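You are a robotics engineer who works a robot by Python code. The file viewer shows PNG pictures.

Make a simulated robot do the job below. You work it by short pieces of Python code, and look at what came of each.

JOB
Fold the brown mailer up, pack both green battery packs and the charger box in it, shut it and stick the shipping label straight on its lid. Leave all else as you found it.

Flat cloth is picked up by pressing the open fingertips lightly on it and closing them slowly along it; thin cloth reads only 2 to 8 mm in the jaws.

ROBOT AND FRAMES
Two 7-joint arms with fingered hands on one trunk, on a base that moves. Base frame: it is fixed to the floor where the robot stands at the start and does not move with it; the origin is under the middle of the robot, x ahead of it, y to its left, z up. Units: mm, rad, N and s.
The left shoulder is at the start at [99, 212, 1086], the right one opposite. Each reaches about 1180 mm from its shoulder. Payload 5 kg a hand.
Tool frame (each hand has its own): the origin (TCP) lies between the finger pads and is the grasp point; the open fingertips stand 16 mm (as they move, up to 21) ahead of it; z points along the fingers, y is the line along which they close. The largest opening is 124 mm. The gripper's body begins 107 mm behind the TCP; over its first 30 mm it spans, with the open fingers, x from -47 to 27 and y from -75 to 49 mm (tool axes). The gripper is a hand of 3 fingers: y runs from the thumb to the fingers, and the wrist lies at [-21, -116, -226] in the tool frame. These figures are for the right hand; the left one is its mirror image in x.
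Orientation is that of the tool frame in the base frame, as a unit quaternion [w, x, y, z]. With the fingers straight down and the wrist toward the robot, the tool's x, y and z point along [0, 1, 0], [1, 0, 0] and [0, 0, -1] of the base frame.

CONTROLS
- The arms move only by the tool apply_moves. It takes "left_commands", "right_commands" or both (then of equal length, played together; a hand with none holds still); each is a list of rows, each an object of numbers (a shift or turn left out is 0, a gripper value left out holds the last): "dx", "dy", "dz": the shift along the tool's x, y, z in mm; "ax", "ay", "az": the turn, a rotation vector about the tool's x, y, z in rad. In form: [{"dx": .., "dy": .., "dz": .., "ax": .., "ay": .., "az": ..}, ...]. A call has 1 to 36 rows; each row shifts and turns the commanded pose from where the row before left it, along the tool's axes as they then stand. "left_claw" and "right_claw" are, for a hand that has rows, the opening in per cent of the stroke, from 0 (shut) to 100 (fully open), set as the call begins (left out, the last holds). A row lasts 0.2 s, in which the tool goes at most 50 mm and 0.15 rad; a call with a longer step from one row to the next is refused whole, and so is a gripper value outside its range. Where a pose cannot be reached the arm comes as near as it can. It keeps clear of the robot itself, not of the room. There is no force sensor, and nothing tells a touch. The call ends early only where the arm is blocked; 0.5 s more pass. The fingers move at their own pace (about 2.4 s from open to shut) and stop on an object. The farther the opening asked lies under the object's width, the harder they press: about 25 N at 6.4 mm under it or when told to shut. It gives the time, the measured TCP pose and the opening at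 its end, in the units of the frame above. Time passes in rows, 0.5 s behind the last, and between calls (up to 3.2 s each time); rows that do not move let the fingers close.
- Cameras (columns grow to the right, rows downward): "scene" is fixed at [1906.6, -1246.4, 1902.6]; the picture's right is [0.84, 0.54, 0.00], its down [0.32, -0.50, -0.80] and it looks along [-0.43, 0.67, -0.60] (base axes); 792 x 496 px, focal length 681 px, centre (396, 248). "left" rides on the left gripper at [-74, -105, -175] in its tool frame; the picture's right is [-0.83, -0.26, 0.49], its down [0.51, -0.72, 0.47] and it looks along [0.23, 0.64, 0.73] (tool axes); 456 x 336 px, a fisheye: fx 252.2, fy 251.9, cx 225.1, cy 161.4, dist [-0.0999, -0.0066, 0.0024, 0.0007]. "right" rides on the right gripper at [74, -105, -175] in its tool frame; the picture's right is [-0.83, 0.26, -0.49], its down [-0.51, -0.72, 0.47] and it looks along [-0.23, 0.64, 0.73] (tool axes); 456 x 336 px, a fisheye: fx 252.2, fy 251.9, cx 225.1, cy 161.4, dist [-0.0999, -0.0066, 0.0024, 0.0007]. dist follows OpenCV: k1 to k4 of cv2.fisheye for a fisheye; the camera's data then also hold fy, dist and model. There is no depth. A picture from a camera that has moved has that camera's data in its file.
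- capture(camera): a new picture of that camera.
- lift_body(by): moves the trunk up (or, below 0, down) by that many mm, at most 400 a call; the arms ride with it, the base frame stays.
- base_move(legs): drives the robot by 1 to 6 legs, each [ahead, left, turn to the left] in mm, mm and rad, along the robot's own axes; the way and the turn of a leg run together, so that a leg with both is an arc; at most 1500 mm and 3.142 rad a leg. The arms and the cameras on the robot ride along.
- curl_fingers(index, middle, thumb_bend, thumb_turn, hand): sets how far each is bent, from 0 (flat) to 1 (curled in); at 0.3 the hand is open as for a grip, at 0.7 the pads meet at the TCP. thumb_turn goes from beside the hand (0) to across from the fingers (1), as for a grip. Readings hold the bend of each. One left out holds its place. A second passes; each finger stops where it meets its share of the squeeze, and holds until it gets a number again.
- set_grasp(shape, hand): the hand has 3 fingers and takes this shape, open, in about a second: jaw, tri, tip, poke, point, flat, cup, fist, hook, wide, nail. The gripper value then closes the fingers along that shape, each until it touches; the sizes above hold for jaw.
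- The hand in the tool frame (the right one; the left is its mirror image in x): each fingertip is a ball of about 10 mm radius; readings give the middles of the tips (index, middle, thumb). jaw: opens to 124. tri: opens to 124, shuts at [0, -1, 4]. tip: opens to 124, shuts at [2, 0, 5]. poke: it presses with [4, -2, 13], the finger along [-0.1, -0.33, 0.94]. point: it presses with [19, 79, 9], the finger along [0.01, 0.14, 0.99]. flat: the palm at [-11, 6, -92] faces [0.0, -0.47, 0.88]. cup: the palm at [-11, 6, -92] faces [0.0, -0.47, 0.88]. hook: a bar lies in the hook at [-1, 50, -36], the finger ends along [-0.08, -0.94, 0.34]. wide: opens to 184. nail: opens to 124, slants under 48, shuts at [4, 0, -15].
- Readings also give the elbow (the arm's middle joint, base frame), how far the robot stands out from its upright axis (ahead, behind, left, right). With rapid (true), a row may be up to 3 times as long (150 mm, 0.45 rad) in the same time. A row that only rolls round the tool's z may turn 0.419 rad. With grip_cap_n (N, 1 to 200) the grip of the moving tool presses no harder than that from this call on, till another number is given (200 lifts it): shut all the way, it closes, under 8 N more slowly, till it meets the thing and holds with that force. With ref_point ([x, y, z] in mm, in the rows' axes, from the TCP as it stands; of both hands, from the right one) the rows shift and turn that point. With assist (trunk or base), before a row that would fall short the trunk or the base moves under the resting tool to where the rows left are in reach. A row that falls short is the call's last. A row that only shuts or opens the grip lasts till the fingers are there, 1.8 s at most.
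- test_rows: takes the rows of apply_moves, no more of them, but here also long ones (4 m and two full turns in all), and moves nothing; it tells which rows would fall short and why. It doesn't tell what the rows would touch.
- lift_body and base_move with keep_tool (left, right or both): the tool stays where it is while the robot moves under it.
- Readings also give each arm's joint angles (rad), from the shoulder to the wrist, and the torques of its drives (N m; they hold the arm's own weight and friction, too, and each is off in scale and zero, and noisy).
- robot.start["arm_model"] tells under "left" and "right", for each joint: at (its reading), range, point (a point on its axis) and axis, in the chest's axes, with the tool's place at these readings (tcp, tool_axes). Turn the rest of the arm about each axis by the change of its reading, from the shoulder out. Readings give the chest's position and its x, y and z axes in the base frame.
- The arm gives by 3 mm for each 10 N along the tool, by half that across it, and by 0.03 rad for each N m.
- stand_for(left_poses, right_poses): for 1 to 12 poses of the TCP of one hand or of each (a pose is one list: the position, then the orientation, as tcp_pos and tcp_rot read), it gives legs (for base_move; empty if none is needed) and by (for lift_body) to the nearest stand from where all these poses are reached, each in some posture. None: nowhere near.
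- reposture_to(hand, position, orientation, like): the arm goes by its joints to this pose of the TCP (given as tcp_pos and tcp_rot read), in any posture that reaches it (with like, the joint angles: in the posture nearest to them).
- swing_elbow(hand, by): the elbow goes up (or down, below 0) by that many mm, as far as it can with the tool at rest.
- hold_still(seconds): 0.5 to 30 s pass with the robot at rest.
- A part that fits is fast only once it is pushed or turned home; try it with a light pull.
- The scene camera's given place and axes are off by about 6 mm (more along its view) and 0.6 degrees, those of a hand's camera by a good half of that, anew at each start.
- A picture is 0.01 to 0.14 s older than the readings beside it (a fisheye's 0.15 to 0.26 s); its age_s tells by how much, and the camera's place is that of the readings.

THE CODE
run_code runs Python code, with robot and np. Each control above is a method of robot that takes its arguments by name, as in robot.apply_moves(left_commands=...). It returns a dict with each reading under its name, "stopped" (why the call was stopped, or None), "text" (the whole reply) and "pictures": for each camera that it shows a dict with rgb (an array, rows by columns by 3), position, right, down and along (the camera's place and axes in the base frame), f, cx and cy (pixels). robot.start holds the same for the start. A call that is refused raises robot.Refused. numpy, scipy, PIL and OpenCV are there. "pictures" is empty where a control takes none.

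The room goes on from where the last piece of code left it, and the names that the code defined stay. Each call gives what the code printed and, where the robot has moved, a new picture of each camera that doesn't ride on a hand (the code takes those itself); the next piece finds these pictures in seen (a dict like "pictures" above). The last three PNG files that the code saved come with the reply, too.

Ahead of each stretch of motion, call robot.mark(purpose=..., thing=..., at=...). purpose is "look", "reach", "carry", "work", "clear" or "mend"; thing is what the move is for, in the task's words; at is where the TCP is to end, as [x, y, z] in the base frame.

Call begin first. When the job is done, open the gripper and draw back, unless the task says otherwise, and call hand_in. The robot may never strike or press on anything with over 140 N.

Request:
begin()

```text
The code runs in /workdir/runs/start0.
time_s: 0.0
left_tcp_pos: [746.8, 187.6, 1095.9]
left_tcp_rot: [0.001, 0.707, 0.707, 0.0]
left_gripper_width: 123.5
left_shape: jaw
left_bend: [0.3, 0.3, 0.3, 0.97]
left_fingertips: [[-9.2, 71.4, 4.7], [15.5, 70.9, 5.6], [0.2, -71.8, 1.9]]
left_joint angles: [1.915, 0.641, -0.616, 1.936, 0.948, -2.011, 0.794]
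left_joint torques: [42.38, 5.71, 15.62, 3.48, -1.46, 1.22, -0.22]
left_elbow: [486.9, 480.0, 999.8]
right_tcp_pos: [544.4, -359.5, 1061.0]
right_tcp_rot: [0.0, 0.707, 0.707, 0.0]
right_gripper_width: 123.9
right_shape: jaw
right_bend: [0.3, 0.3, 0.3, 0.97]
right_fingertips: [[8.9, 71.2, 3.6], [-15.6, 72.2, 5.4], [-1.1, -71.8, 1.5]]
right_joint angles: [0.918, 1.925, 0.087, 2.353, 1.613, -1.134, 0.852]
right_joint torques: [12.99, 27.89, 13.68, -9.07, -0.81, 1.0, 0.19]
right_elbow: [83.9, -656.5, 1258.8]
trunk travel left (down, up): [-275.0, 288.0]
robot x, y, heading: [1.5, 0.8, -0.002]
stands out: [842.0, 297.0, 576.0, 754.0]
chest position: [83.2, 0.2, 1097.7]
chest axes: [[0.8074, 0.0, -0.59], [0.0, 1.0, 0.0], [0.59, 0.0, 0.8074]]
at 0 s; pictures: scene
```

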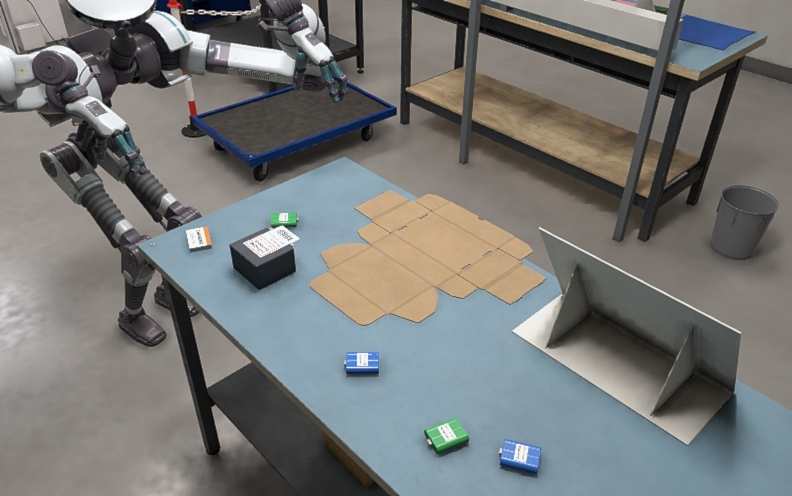

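```python
import numpy as np, cv2
from PIL import Image
print(robot.start.keys())
for k,v in robot.start.items():
    if k not in ('pictures','text'): print(k, v)
sc=robot.start['pictures']['scene']
print({k:v for k,v in sc.items() if k!='rgb'})
def save(img,name,s=1):
    im=Image.fromarray(img)
    if s!=1: im=im.resize((int(im.width*s),int(im.height*s)),Image.LANCZOS)
    im.save(name)
L=robot.capture(camera='left'); R=robot.capture(camera='right')
print(L['text'])
L=L['pictures']['left']; R=R['pictures']['right']
print({k:v for k,v in L.items() if k!='rgb'})
save(sc['rgb'][140:496,120:660],'s.png',3)
save(L['rgb'],'l.png',2.5); save(R['rgb'],'r.png',2.5)
```

```text
dict_keys(['stopped', 'text', 'time_s', 'left_tcp_pos', 'left_tcp_rot', 'left_gripper_width', 'left_shape', 'left_bend', 'left_fingertips', 'left_joint angles', 'left_joint torques', 'left_elbow', 'right_tcp_pos', 'right_tcp_rot', 'right_gripper_width', 'right_shape', 'right_bend', 'right_fingertips', 'right_joint angles', 'right_joint torques', 'right_elbow', 'trunk travel left (down, up)', 'robot x, y, heading', 'stands out', 'chest position', 'chest axes', 'pictures', 'arm_model'])
stopped None
time_s 0.0
left_tcp_pos [746.8, 187.6, 1095.9]
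left_tcp_rot [0.001, 0.707, 0.707, 0.0]
left_gripper_width 123.5
left_shape jaw
left_bend [0.3, 0.3, 0.3, 0.97]
left_fingertips [[-9.2, 71.4, 4.7], [15.5, 70.9, 5.6], [0.2, -71.8, 1.9]]
left_joint angles [1.915, 0.641, -0.616, 1.936, 0.948, -2.011, 0.794]
left_joint torques [42.38, 5.71, 15.62, 3.48, -1.46, 1.22, -0.22]
left_elbow [486.9, 480.0, 999.8]
right_tcp_pos [544.4, -359.5, 1061.0]
right_tcp_rot [0.0, 0.707, 0.707, 0.0]
right_gripper_width 123.9
right_shape jaw
right_bend [0.3, 0.3, 0.3, 0.97]
right_fingertips [[8.9, 71.2, 3.6], [-15.6, 72.2, 5.4], [-1.1, -71.8, 1.5]]
right_joint angles [0.918, 1.925, 0.087, 2.353, 1.613, -1.134, 0.852]
right_joint torques [12.99, 27.89, 13.68, -9.07, -0.81, 1.0, 0.19]
right_elbow [83.9, -656.5, 1258.8]
trunk travel left (down, up) [-275.0, 288.0]
robot x, y, heading [1.5, 0.8, -0.002]
stands out [842.0, 297.0, 576.0, 754.0]
chest position [83.2, 0.2, 1097.7]
chest axes [[0.8074, 0.0, -0.59], [0.0, 1.0, 0.0], [0.59, 0.0, 0.8074]]
arm_model {'left': {'at': [1.91393, 0.64001, -0.6154, 1.93627, 0.94841, -2.0101, 0.79482], 'range': [[-1.15192, 2.96706], [-0.40143, 2.56563], [-2.56563, 2.56563], [0.03491, 2.51327], [-2.86234, 2.86234], [-2.00713, 2.00713], [-3.00197, 3.00197]], 'point': [[20.0, 127.9, 0.0], [20.0, 211.7, 0.0], [128.4, 297.4, 38.7], [383.1, 480.8, 160.9], [377.5, 403.6, 284.4], [310.5, 209.7, 503.6], [363.1, 209.7, 487.7]], 'axis': [[0.0, -1.0, 0.0], [-0.3364, 0.0, 0.9417], [-0.7553, -0.5972, -0.2698], [0.6535, -0.6549, -0.3796], [0.2233, 0.6459, -0.73], [-0.2067, -0.7005, -0.6831], [-0.9571, -0.0001, 0.2897]], 'slides': [False, False, False, False, False, False, False], 'tcp': [537.0, 188.3, 389.9], 'tool_axes': [[-0.0001, 1.0, 0.0], [0.8074, 0.0001, 0.59], [0.59, 0.0, -0.8074]]}, 'right': {'at': [0.91892, 1.92545, 0.08744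, 2.3527, 1.61321, -1.13429, 0.85259], 'range': [[-1.15192, 2.96706], [-0.40143, 2.56563], [-2.56563, 2.56563], [0.03491, 2.51327], [-2.86234, 2.86234], [-2.00713, 2.00713], [-3.00197, 3.00197]], 'point': [[20.0, -128.0, 0.0], [20.0, -211.7, 0.0], [-19.6, -346.3, 30.2], [-92.7, -659.3, 131.0], [-4.5, -586.0, 221.1], [168.8, -381.1, 355.8], [221.5, -381.1, 339.9]], 'axis': [[0.0, -1.0, 0.0], [-0.6067, 0.0, -0.7949], [-0.276, -0.9378, 0.2107], [-0.7956, 0.3459, 0.4974], [0.5772, 0.6822, 0.4488], [0.2177, -0.6582, 0.7207], [0.9573, 0.0, -0.2892]], 'slides': [False, False, False, False, False, False, False], 'tcp': [395.4, -359.8, 242.2], 'tool_axes': [[0.0001, 1.0, 0.0002], [0.8071, -0.0001, 0.5905], [0.5905, 0.0001, -0.8071]]}}
{'position': array([ 1906.6, -1246.4,  1902.6]), 'right': array([0.8413, 0.5405, 0.    ]), 'down': array([ 0.3241, -0.5044, -0.8003]), 'along': array([-0.4326,  0.6733, -0.5996]), 'f': 681.4, 'cx': 396.0, 'cy': 248.0, 'age_s': 0.07}
taken
{'position': array([ 641.8,  115.5, 1270.9]), 'right': array([-0.2602, -0.8302, -0.493 ]), 'down': array([-0.7215,  0.5065, -0.4722]), 'along': array([ 0.6417,  0.2328, -0.7307]), 'f': 252.2, 'cx': 225.1, 'cy': 161.4, 'fy': 251.9, 'dist': array([-0.0999, -0.0066,  0.0024,  0.0007]), 'model': 'fisheye', 'age_s': 0.232}
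at 0 s; pictures: s.png, l.png, r.png
```

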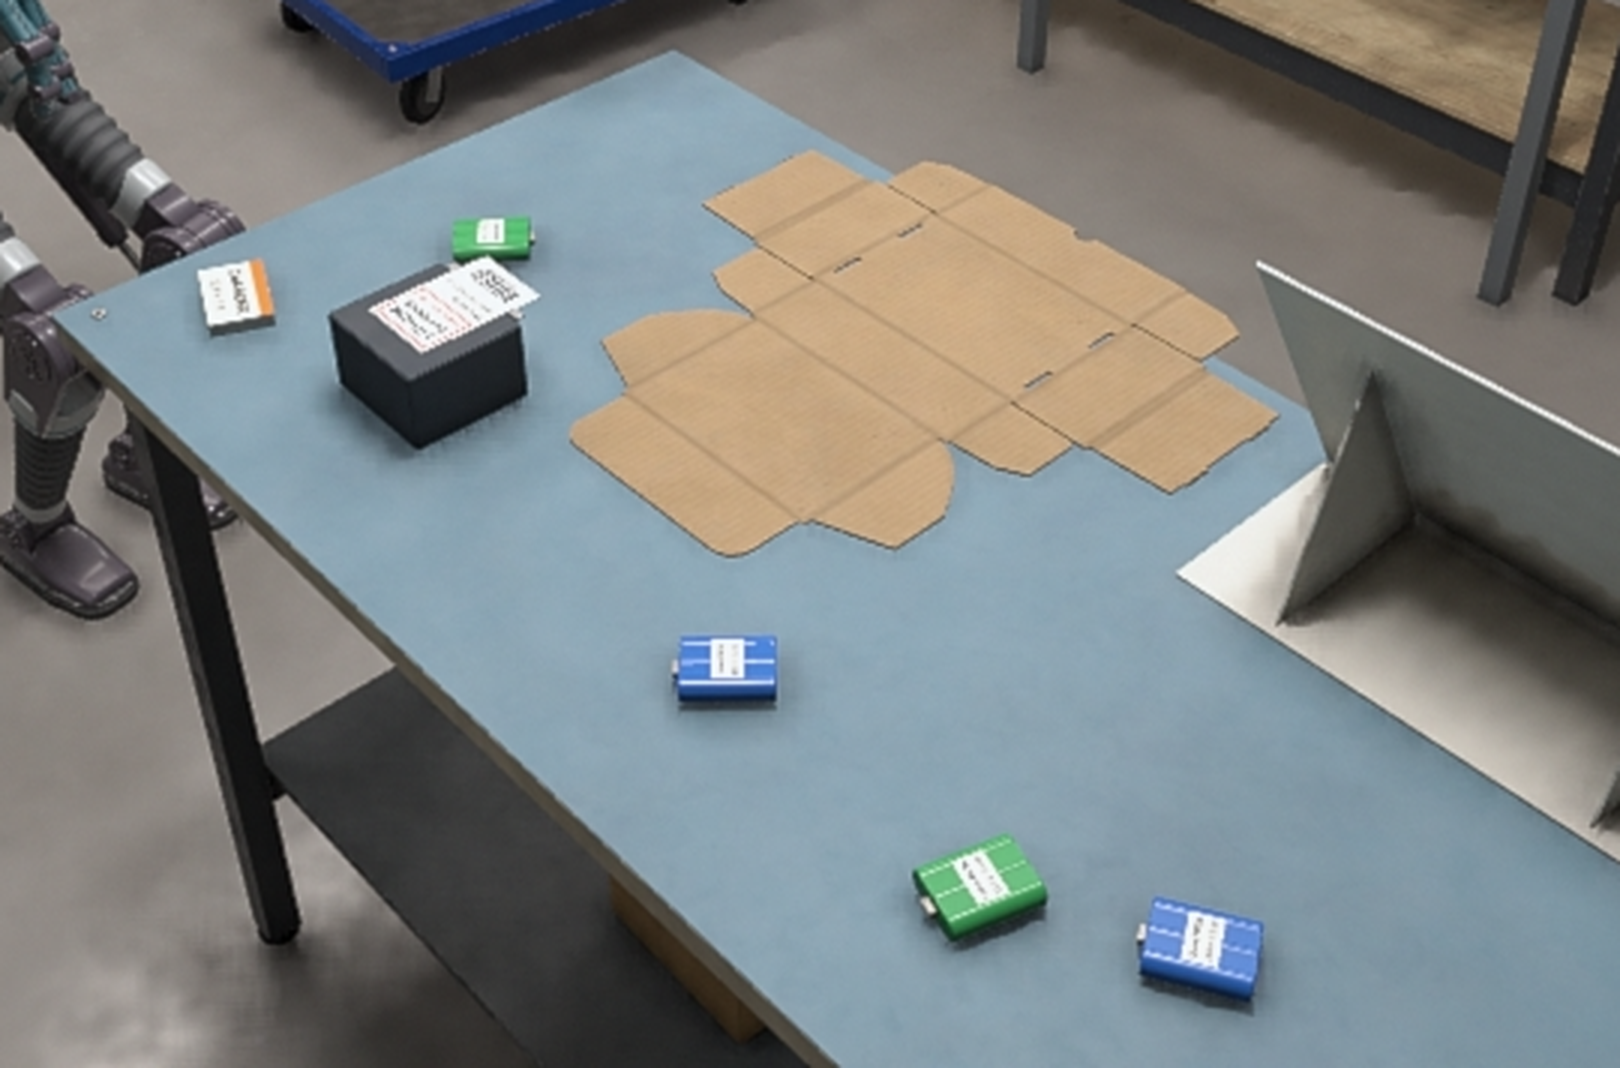

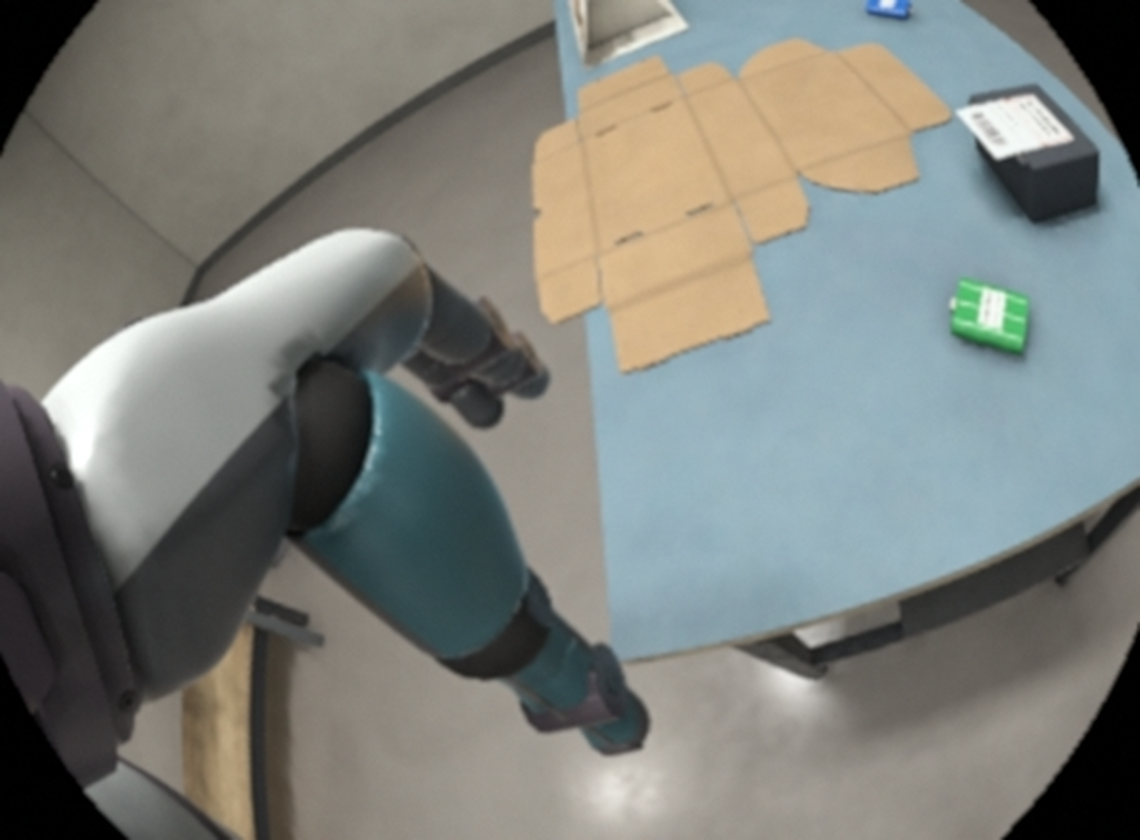

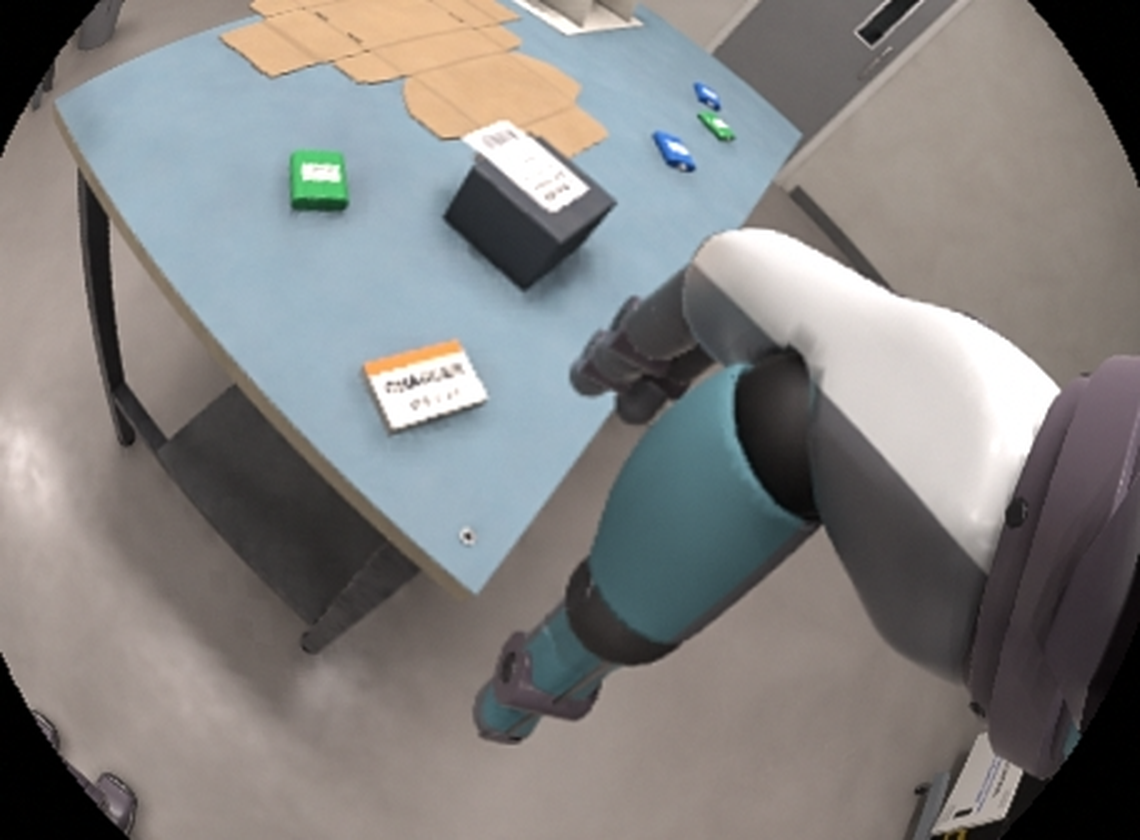

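```python
from scipy.spatial.transform import Rotation as Rot
from scipy.optimize import least_squares
def camR(c): 
    M=np.array([c['right'],c['down'],c['along']],float).T
    U,_,Vt=np.linalg.svd(M); return U@Vt
def ray(c,u,v):
    if c.get('model')=='fisheye':
        K=np.array([[c['f'],0,c['cx']],[0,c['fy'],c['cy']],[0,0,1.]])
        x=(u-c['cx'])/c['f']; y=(v-c['cy'])/c['fy']; td=np.hypot(x,y); k=c['dist']
        t=td
        for i in range(30):
            t-= (t*(1+k[0]*t**2+k[1]*t**4+k[2]*t**6+k[3]*t**8)-td)/(1+3*k[0]*t**2+5*k[1]*t**4+7*k[2]*t**6+9*k[3]*t**8)
        d=np.array([np.sin(t)*x/max(td,1e-9),np.sin(t)*y/max(td,1e-9),np.cos(t)])
    else:
        d=np.array([(u-c['cx'])/c['f'],(v-c['cy'])/c['f'],1.]); d/=np.linalg.norm(d)
    return np.array(c['position'],float), camR(c)@d
def proj(c,P):
    P=np.atleast_2d(np.array(P,float)); q=(P-c['position'])@camR(c)
    if c.get('model')=='fisheye':
        r=np.hypot(q[:,0],q[:,1]); t=np.arctan2(r,q[:,2]); k=c['dist']
        td=t*(1+k[0]*t**2+k[1]*t**4+k[2]*t**6+k[3]*t**8)
        return np.stack([c['cx']+c['f']*td*q[:,0]/np.maximum(r,1e-9), c['cy']+c['fy']*td*q[:,1]/np.maximum(r,1e-9)],1)
    return np.stack([c['cx']+c['f']*q[:,0]/q[:,2], c['cy']+c['f']*q[:,1]/q[:,2]],1)
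def onz(c,u,v,z):
    o,d=ray(c,u,v); return o+d*(z-o[2])/d[2]
def tri(*obs):
    A=np.zeros((3,3)); b=np.zeros(3); rs=[]
    for c,u,v in obs:
        o,d=ray(c,u,v); M=np.eye(3)-np.outer(d,d); A+=M; b+=M@o; rs.append((o,M))
    p=np.linalg.solve(A,b); return p,[round(float(np.linalg.norm(M@(p-o))),1) for o,M in rs]
np.set_printoptions(precision=1,suppress=True,linewidth=160)
S0,L0,R0=sc,L,R
s=lambda x,y:(S0,120+(x+.5)/3-.5,140+(y+.5)/3-.5)
l=lambda x,y:(L0,(x+.5)/2.5-.5,(y+.5)/2.5-.5)
r=lambda x,y:(R0,(x+.5)/2.5-.5,(y+.5)/2.5-.5)
print('far-left table corner',tri(s(675,51),l(613,661),r(55,101)))
print('right corner',tri(s(51,317),r(477,594)))
print('screw',tri(s(98,314),r(467,536)))
print('inner wall corner',tri(s(703,205),l(770,320),r(270,76)))
print('inner wall corner',tri(s(812,150),l(622,372),r(220,38)))
print('green',tri(s(490,231),l(992,310),r(320,173)))
print('label c',tri(s(540,294),l(957,110)))
print('label c',tri(s(487,256),l(997,159),r(462,139)))
print('dust', tri(s(602,343),l(918,179),r(444,138)))
print('stand',tri(s(1177,573),l(689,27),r(566,34)))
```

```text
far-left table corner (array([761.2, 262.8, 855.3]), [15.3, 16.2, 3.9])
right corner (array([ 584.2, -406.6,  850.3]), [13.8, 13.8])
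screw (array([ 618.1, -384.1,  854.4]), [13.6, 13.6])
inner wall corner (array([955.5,  42.2, 855.8]), [16.3, 14.1, 2.7])
inner wall corner (array([989. , 172.7, 856.8]), [13.4, 16.2, 4.2])
green (array([ 838.2, -118.7,  870.1]), [16.3, 13.5, 3.8])
label c (array([ 990.9, -233.6,  927.3]), [12.2, 12.2])
label c (array([ 917.3, -210.6,  925.5]), [14.1, 12.0, 3.0])
dust (array([1008.4, -176.8,  853.4]), [16.6, 13.4, 4.0])
stand (array([1534.1, -171.5,  855.8]), [13.3, 13.0, 1.1])
at 0 s; pictures: none, as the robot has not moved
```

```python
from PIL import ImageDraw
def crop(c,x0,y0,x1,y1,s,name,pts=None,grid=10,lines=None):
    img=c['rgb'] if isinstance(c,dict) else c
    im=Image.fromarray(img[y0:y1,x0:x1]).resize(((x1-x0)*s,(y1-y0)*s),Image.BICUBIC)
    d=ImageDraw.Draw(im)
    if grid:
        for x in range((x0//grid+1)*grid,x1,grid):
            X=(x-x0+.5)*s; d.line([X,0,X,8],fill=(255,255,0)); d.text((X+2,8),str(x),fill=(255,255,0))
        for y in range((y0//grid+1)*grid,y1,grid):
            Y=(y-y0+.5)*s; d.line([0,Y,8,Y],fill=(255,255,0)); d.text((10,Y-5),str(y),fill=(255,255,0))
    if pts is not None:
        for u,v in pts:
            X=(u-x0+.5)*s;Y=(v-y0+.5)*s; d.ellipse([X-3,Y-3,X+3,Y+3],outline=(255,0,0))
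    if lines is not None:
        for ln in lines:
            d.line([((u-x0+.5)*s,(v-y0+.5)*s) for u,v in ln],fill=(255,0,255),width=1)
    im.save(name)
# average several captures to lower the grain
def cap(cam,n=6):
    ps=[robot.capture(camera=cam)['pictures'][cam] for i in range(n)]
    p=dict(ps[-1]); p['rgb']=np.clip(np.mean([q['rgb'].astype(float) for q in ps],0)+.5,0,255).astype(np.uint8); 
    return p
S0=cap('scene');L0=cap('left');R0=cap('right')
crop(S0,300,180,560,335,6,'s.png')
crop(L0,200,0,456,160,6,'l.png')
crop(R0,70,0,310,130,6,'r.png')
print(robot.capture(camera='scene').keys())
```

```text
dict_keys(['stopped', 'text', 'taken', 'pictures'])
at 0 s; pictures: s.png, l.png, r.png
```

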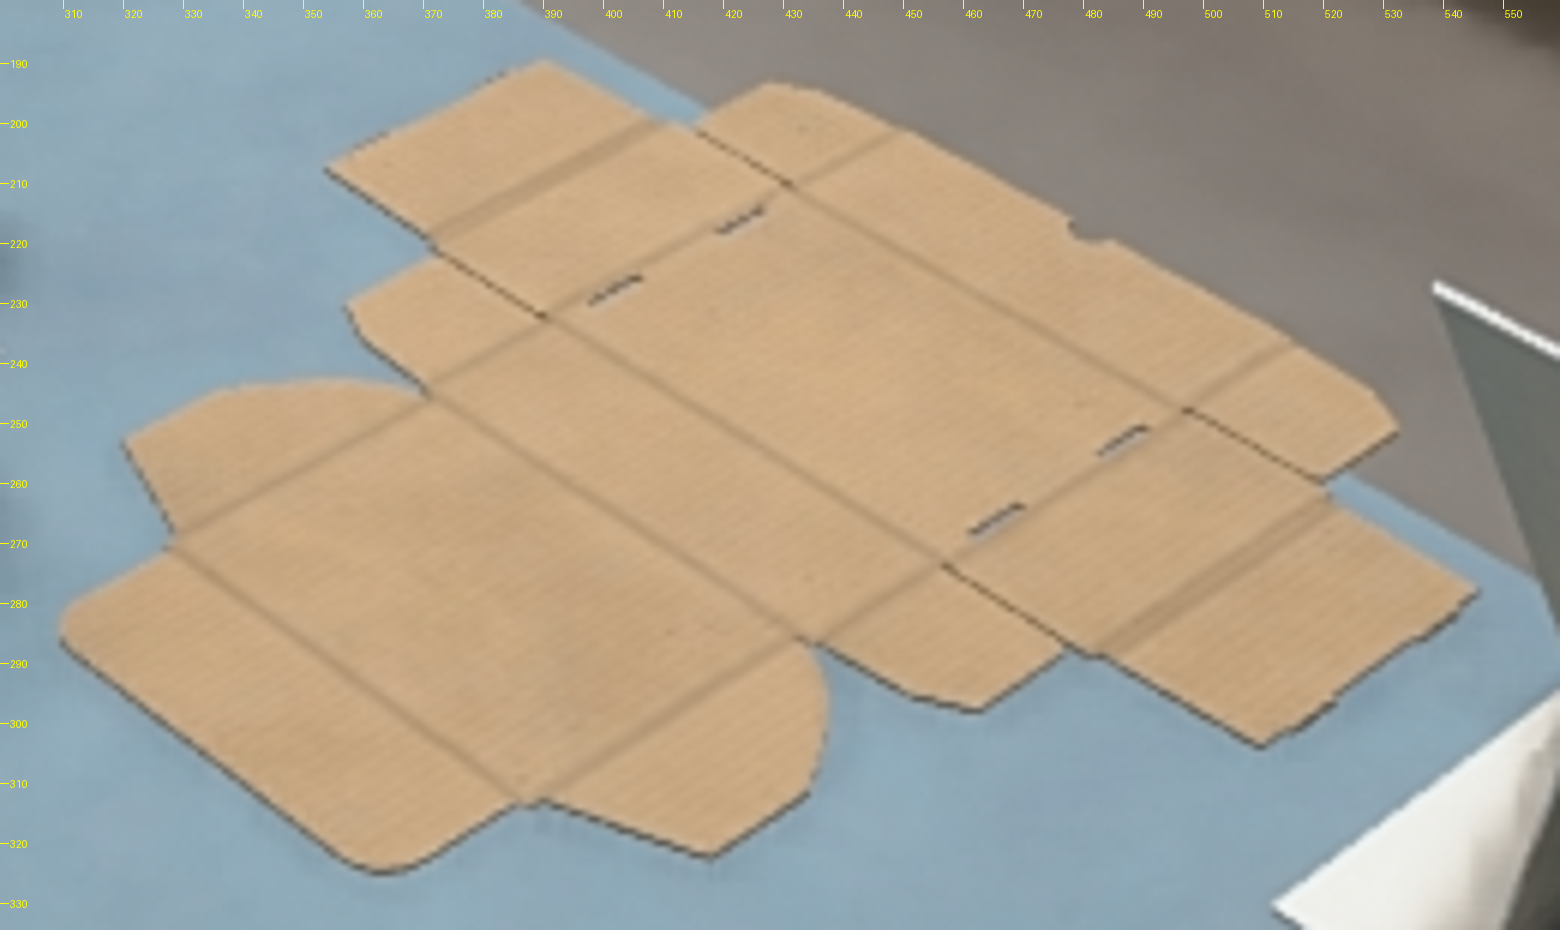

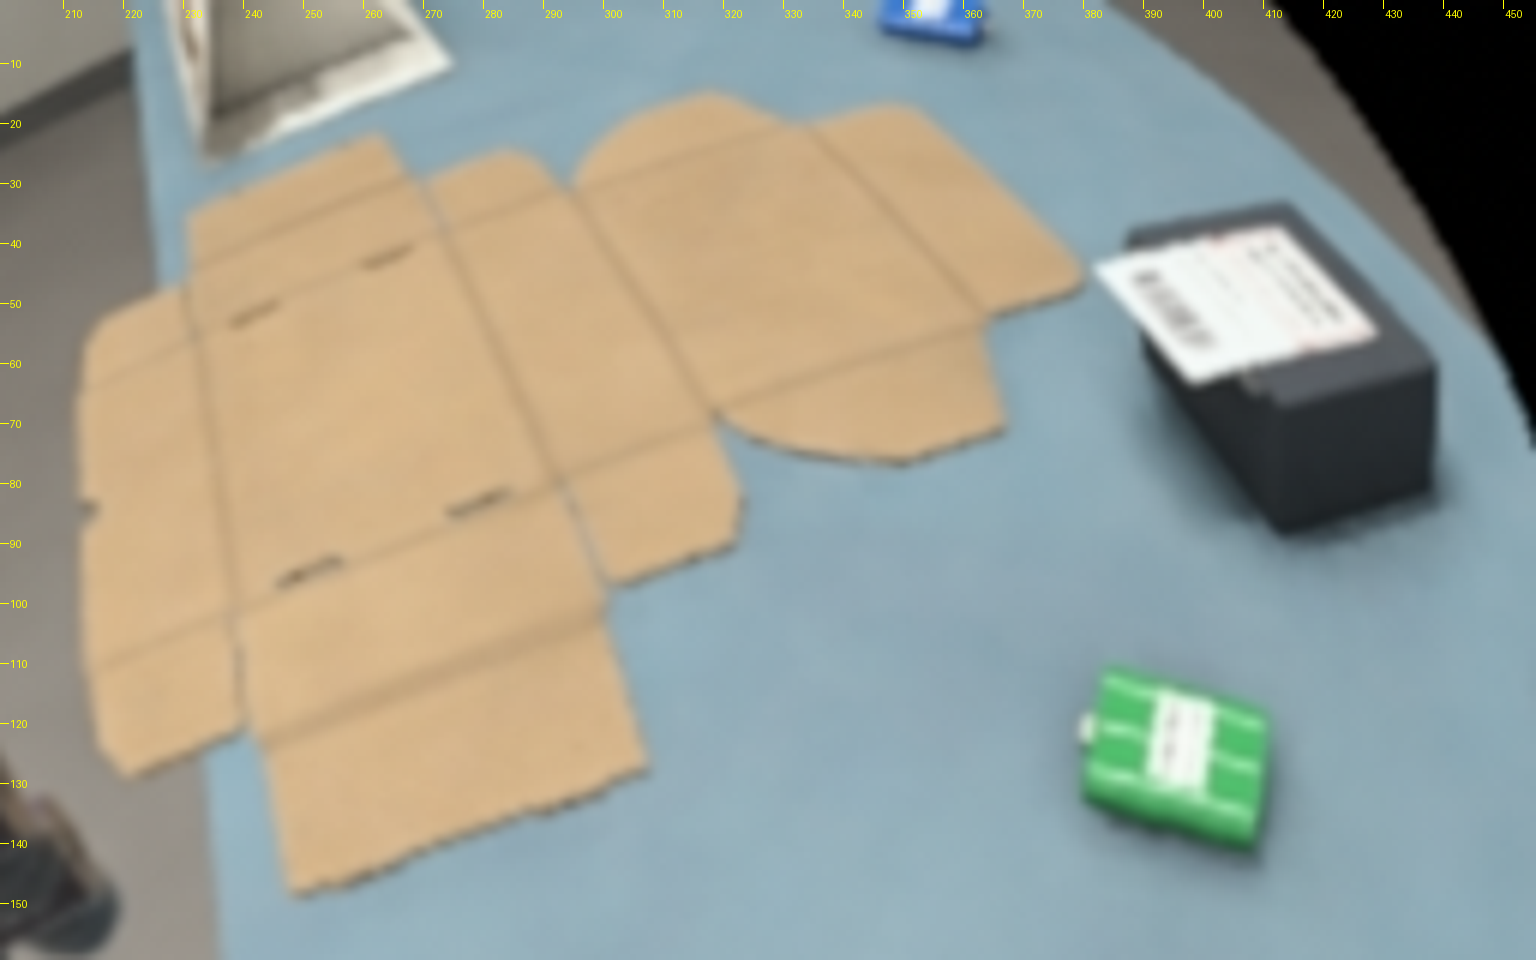

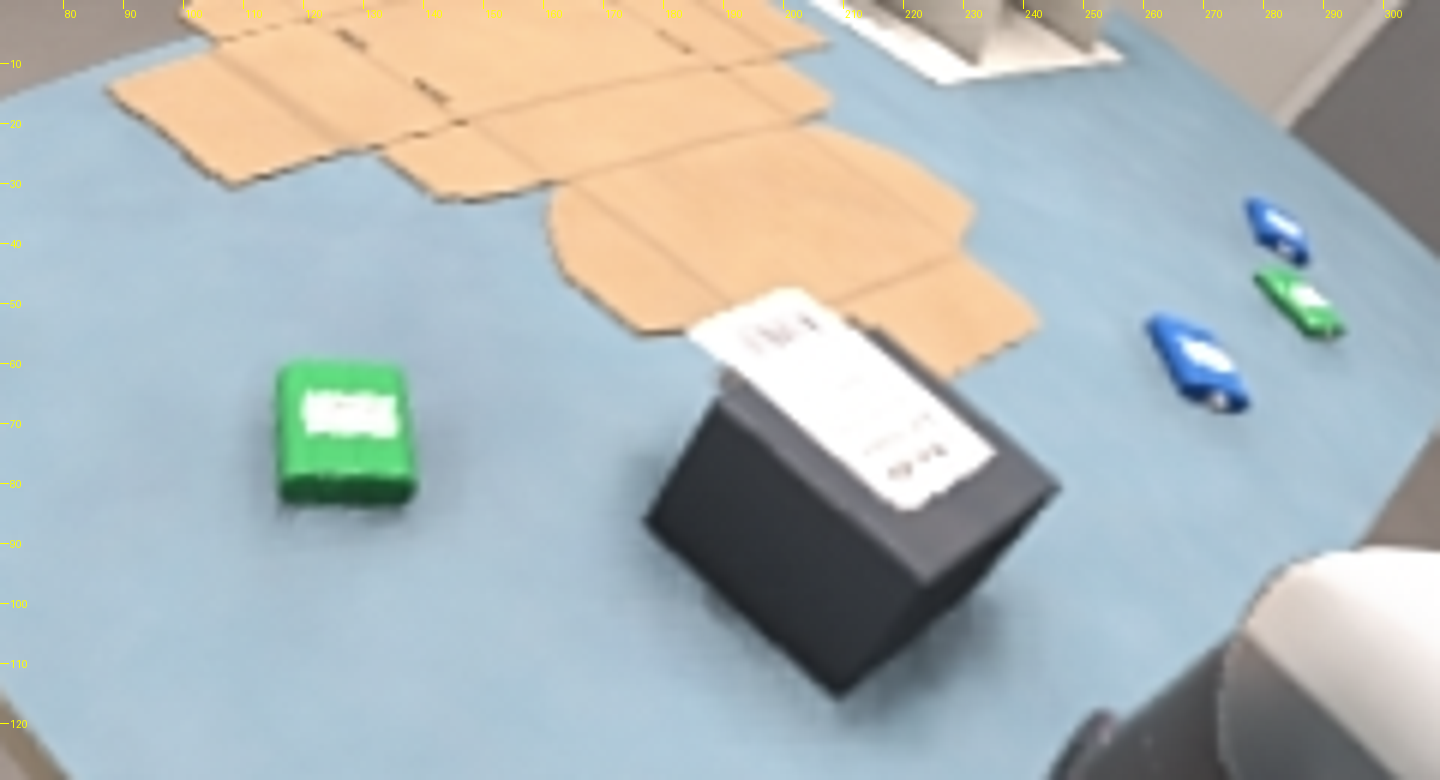

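```python
def cc(x0,y0,s): return lambda x,y:((x)/s+x0-.5,(y)/s+y0-.5)
cs,cl,cr=cc(300,180,6),cc(200,0,6),cc(70,0,6)
cs2,c25=cc(120,140,3),cc(0,0,2.5)
obs={ 'Ain_b':dict(S=cs(324,170),L=cl(650,770),R=cr(235,187)),
'Ain_f':dict(S=cs(545,59),L=cl(292,897),R=cr(106,90)),
'Aslot_b':dict(S=cs(615,291),L=cl(478,504),R=cr(431,92)),
'Aslot_f':dict(S=cs(741,221),L=cl(310,573),R=cr(351,39)),
'Bslot_b':dict(S=cs(997,520),L=cl(387,258),R=cr(675,41)),
'Bslot_f':dict(S=cs(1123,441),L=cl(255,315)),
'base_bA':dict(S=cs(546,318),L=cl(562,482),R=cr(466,123)),
'base_fA':dict(S=cs(792,186),L=cl(236,612)),
'base_bB':dict(S=cs(945,565),L=cl(445,232),R=cr(722,66)),
'base_fB':dict(S=cs(1185,409),L=cl(196,340)),
'Bin_b':dict(S=cs(1262,747),L=cl(379,132),R=cr(830,44)),
'Bin_f':dict(S=cs(1479,592),L=cl(186,215)),
'dustA':dict(S=cs(121,442),L=cl(1007,432),R=cr(640,337)),
'lid_fA':dict(S=cs(174,545),L=cl(985,318)),
'lid_fB':dict(S=cs(527,803),L=cl(803,125),R=cr(960,250)),
'lid_bA':dict(S=cs(430,398),L=cl(715,415),R=cr(562,181)),
'stand':dict(S=cs(1271,906),L=cl(455,63),R=cr(947,85)),
'tabL':dict(S=cs2(675,51),L=c25(613,661),R=c25(55,101)),
'screw':dict(S=cs2(98,314),R=c25(467,536)),
'lab1':dict(S=cs2(487,256),L=cl(1195,384),R=cr(686,333)),
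'lab2':dict(S=cs2(540,294),L=cl(1091,263),R=cr(795,286)),
'green':dict(S=cs2(490,231),L=cl(1180,742),R=cr(350,413)),
}
def adj(c,p):
    c=dict(c); M=camR(c); c['position']=np.array(c['position'])+M@p[:3]; M=M@Rot.from_rotvec(p[3:]).as_matrix()
    c['right'],c['down'],c['along']=M.T; return c
C0=dict(S=S0,L=L0,R=R0); names=list(obs)
X0=np.array([tri(*[(C0[k],*v) for k,v in obs[n].items()])[0] for n in names])
flat=names[:16]
def res(x):
    cams={k:adj(C0[k],x[6*i:6*i+6]) for i,k in enumerate('SLR')}; z=x[18]; X=x[19:].reshape(-1,3); o=[]
    for n,P in zip(names,X):
        for k,v in obs[n].items(): o+=list((proj(cams[k],P)[0]-v)/0.5)
        if n in flat: o.append((P[2]-z)/1.0)
    o+=list(x[:6]/[4,4,6,.007,.007,.007]); o+=list(x[6:12]/[2,2,3,.004,.004,.004]); o+=list(x[12:18]/[2,2,3,.004,.004,.004])
    return np.array(o)
sol=least_squares(res,np.r_[np.zeros(18),855,X0.ravel()],x_scale='jac')
x=sol.x; print(np.sqrt(np.mean(sol.fun**2)))
for i in range(3): print(x[6*i:6*i+3],np.degrees(x[6*i+3:6*i+6]).round(2).tolist())
print('z',x[18]); PT=dict(zip(names,x[19:].reshape(-1,3)))
for n in names: print(n,PT[n])
CAL={'scene':x[:6].copy(),'left':x[6:12].copy(),'right':x[12:18].copy()}
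def ortho(c,O,ex,ey,W,H,ppm,name=None,grid=50):
    # picture right = ex, picture up = ey ; W=(x0,x1), H=(y0,y1)
    xs=np.arange(W[0],W[1],1/ppm); ys=np.arange(H[1],H[0],-1/ppm); XX,YY=np.meshgrid(xs,ys)
    P=np.array(O)+XX.reshape(-1,1)*np.array(ex)+YY.reshape(-1,1)*np.array(ey)
    uv=proj(c,P).reshape(len(ys),len(xs),2).astype(np.float32)
    im=cv2.remap(c['rgb'],uv[...,0],uv[...,1],cv2.INTER_CUBIC); im=Image.fromarray(im); d=ImageDraw.Draw(im)
    if grid:
      for gx in np.arange(np.ceil(W[0]/grid)*grid,W[1],grid):
        X=(gx-W[0])*ppm; d.text((X+2,2),str(int(gx)),fill=(255,255,0))
        for gy in np.arange(np.ceil(H[0]/grid)*grid,H[1],grid):
            Y=(H[1]-gy)*ppm; d.line([X-3,Y,X+3,Y],fill=(255,0,0)); d.line([X,Y-3,X,Y+3],fill=(255,0,0))
      for gy in np.arange(np.ceil(H[0]/grid)*grid,H[1],grid): d.text((2,(H[1]-gy)*ppm-5),str(int(gy)),fill=(255,255,0))
    if name: im.save(name)
    return im
Sa=adj(S0,CAL['scene'])
ortho(Sa,[0,0,x[18]],[1,0,0],[0,1,0],(500,2300),(-900,400),0.8,'s.png',100)
```

```text
0.4442806864040357
[ 2.7 -1.4 -0.2] [0.08, 0.79, -0.1]
[1.6 0.  2.9] [-0.25, 0.22, 0.1]
[ 0.1 -0.3 -3.9] [-0.0, -0.07, -0.01]
z 851.2799238577041
Ain_b [966.2  50.5 850.8]
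Ain_f [1001.   186.7  851. ]
Aslot_b [1133.2   39.5  851.5]
Aslot_f [1152.5  117.8  851.6]
Bslot_b [1354.1  -16.7  851.9]
Bslot_f [1373.9   61.8  851.5]
base_bA [1118.5    4.2  851.4]
base_fA [1157.6  154.9  851.4]
base_bB [1350.2  -54.6  851.8]
base_fB [1386.1   97.1  851.3]
Bin_b [1505.8  -84.8  851. ]
Bin_f [1540.8   49.8  851.3]
dustA [1014.2 -168.7  850.6]
lid_fA [1076.7 -214.6  851.5]
lid_fB [1282.7 -266.6  850.9]
lid_bA [1107.1  -70.9  851.1]
stand [1547.4 -170.   854.5]
tabL [770.4 280.1 846.6]
screw [ 626.9 -372.6  849.7]
lab1 [ 924.5 -202.2  922.9]
lab2 [ 998.4 -221.8  925.3]
green [ 846.8 -109.7  867.8]
at 0 s; pictures: s.png
```

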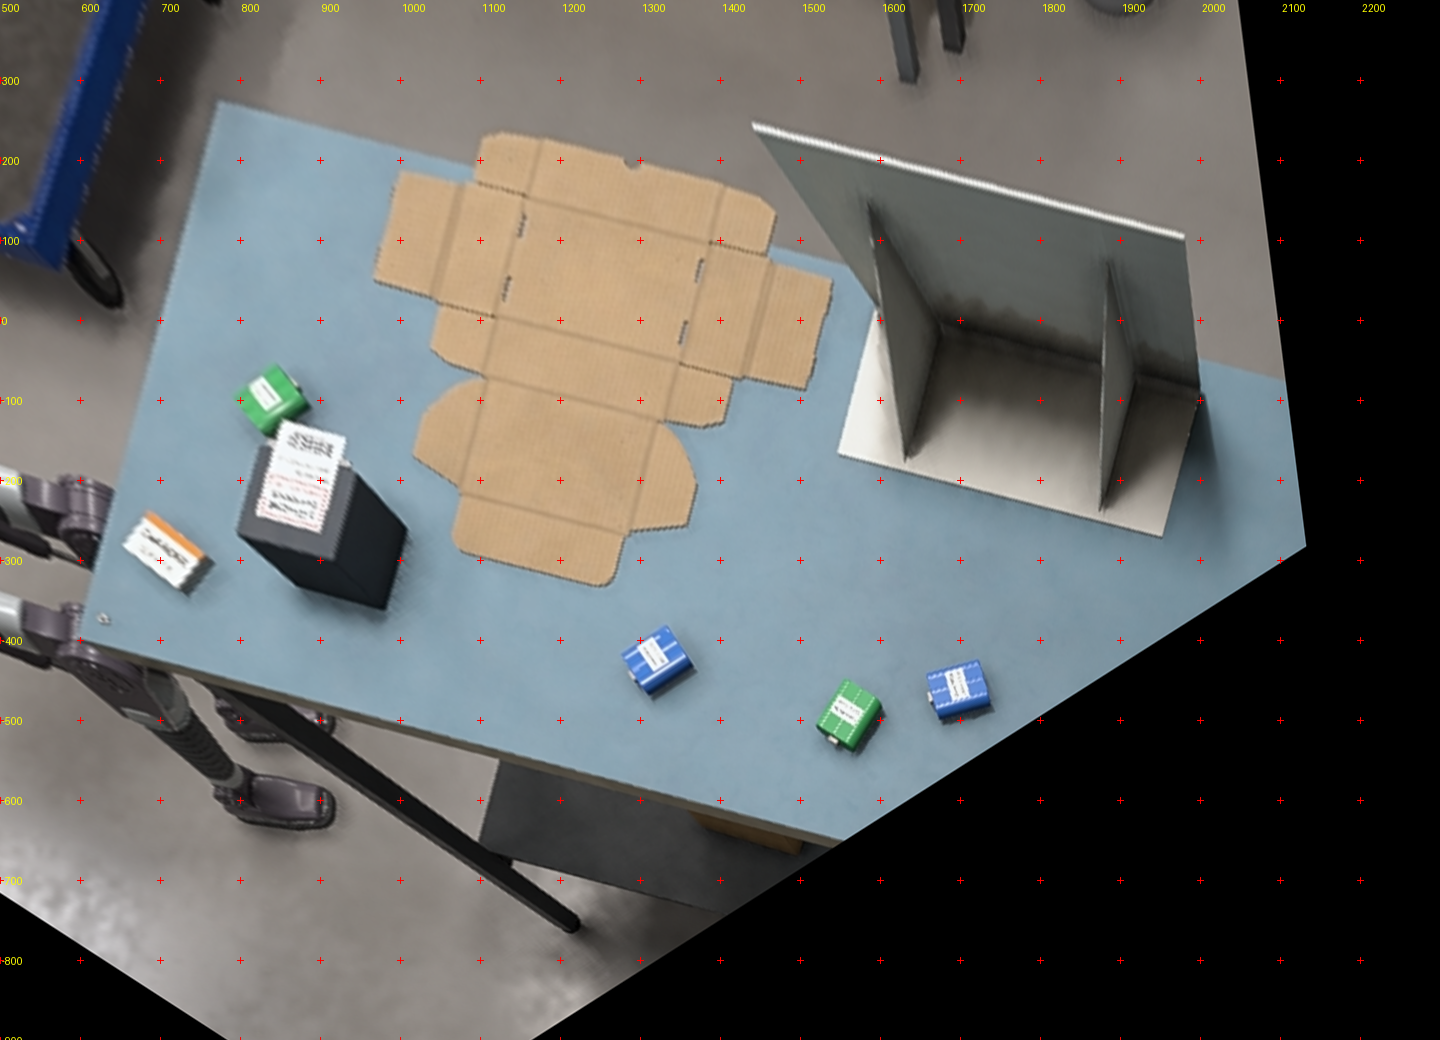

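```python
ortho(Sa,[0,0,0],[1,0,0],[0,1,0],(-1200,2600),(-900,2600),0.36,'s.png',200)
eu=(PT['base_bB']-PT['base_bA']+PT['base_fB']-PT['base_fA']+PT['Bin_b']-PT['Ain_b']+PT['Bin_f']-PT['Ain_f']); eu[2]=0; eu/=np.linalg.norm(eu); ev=np.cross([0,0,1],eu)
O=np.mean([PT[k] for k in ['base_bA','base_bB','base_fA','base_fB']],0); print(O,np.degrees(np.arctan2(eu[1],eu[0])))
for n in names: print(n,np.array([(PT[n]-O)@eu,(PT[n]-O)@ev]))
ortho(Sa,O,eu,ev,(-310,310),(-400,180),2.4,'l.png',20)
ortho(adj(L0,CAL['left']),O,eu,ev,(-310,310),(-400,180),2.4,'r.png',20)
```

```text
[1253.1   50.4  851.5] -14.173050389478401
Ain_b [-278.2  -70.2]
Ain_f [-277.8   70.5]
Aslot_b [-113.6  -39.9]
Aslot_f [-114.    40.7]
Bslot_b [114.4 -40.3]
Bslot_f [114.4  40.6]
base_bA [-119.2  -77.8]
base_fA [-118.1   78. ]
base_bB [119.8 -78.1]
base_fB [117.5  77.9]
Bin_b [278.1 -69.2]
Bin_f [279.1  69.9]
dustA [-178. -271.]
lid_fA [-106.1 -300.2]
lid_fB [ 106.3 -300.1]
lid_bA [-111.8 -153.4]
stand [ 339.3 -141.6]
tabL [-524.2  104.6]
screw [-503.6 -563.4]
lab1 [-256.7 -325.3]
lab2 [-180.3 -326.3]
green [-354.7 -254.7]
at 0 s; pictures: s.png, l.png, r.png
```

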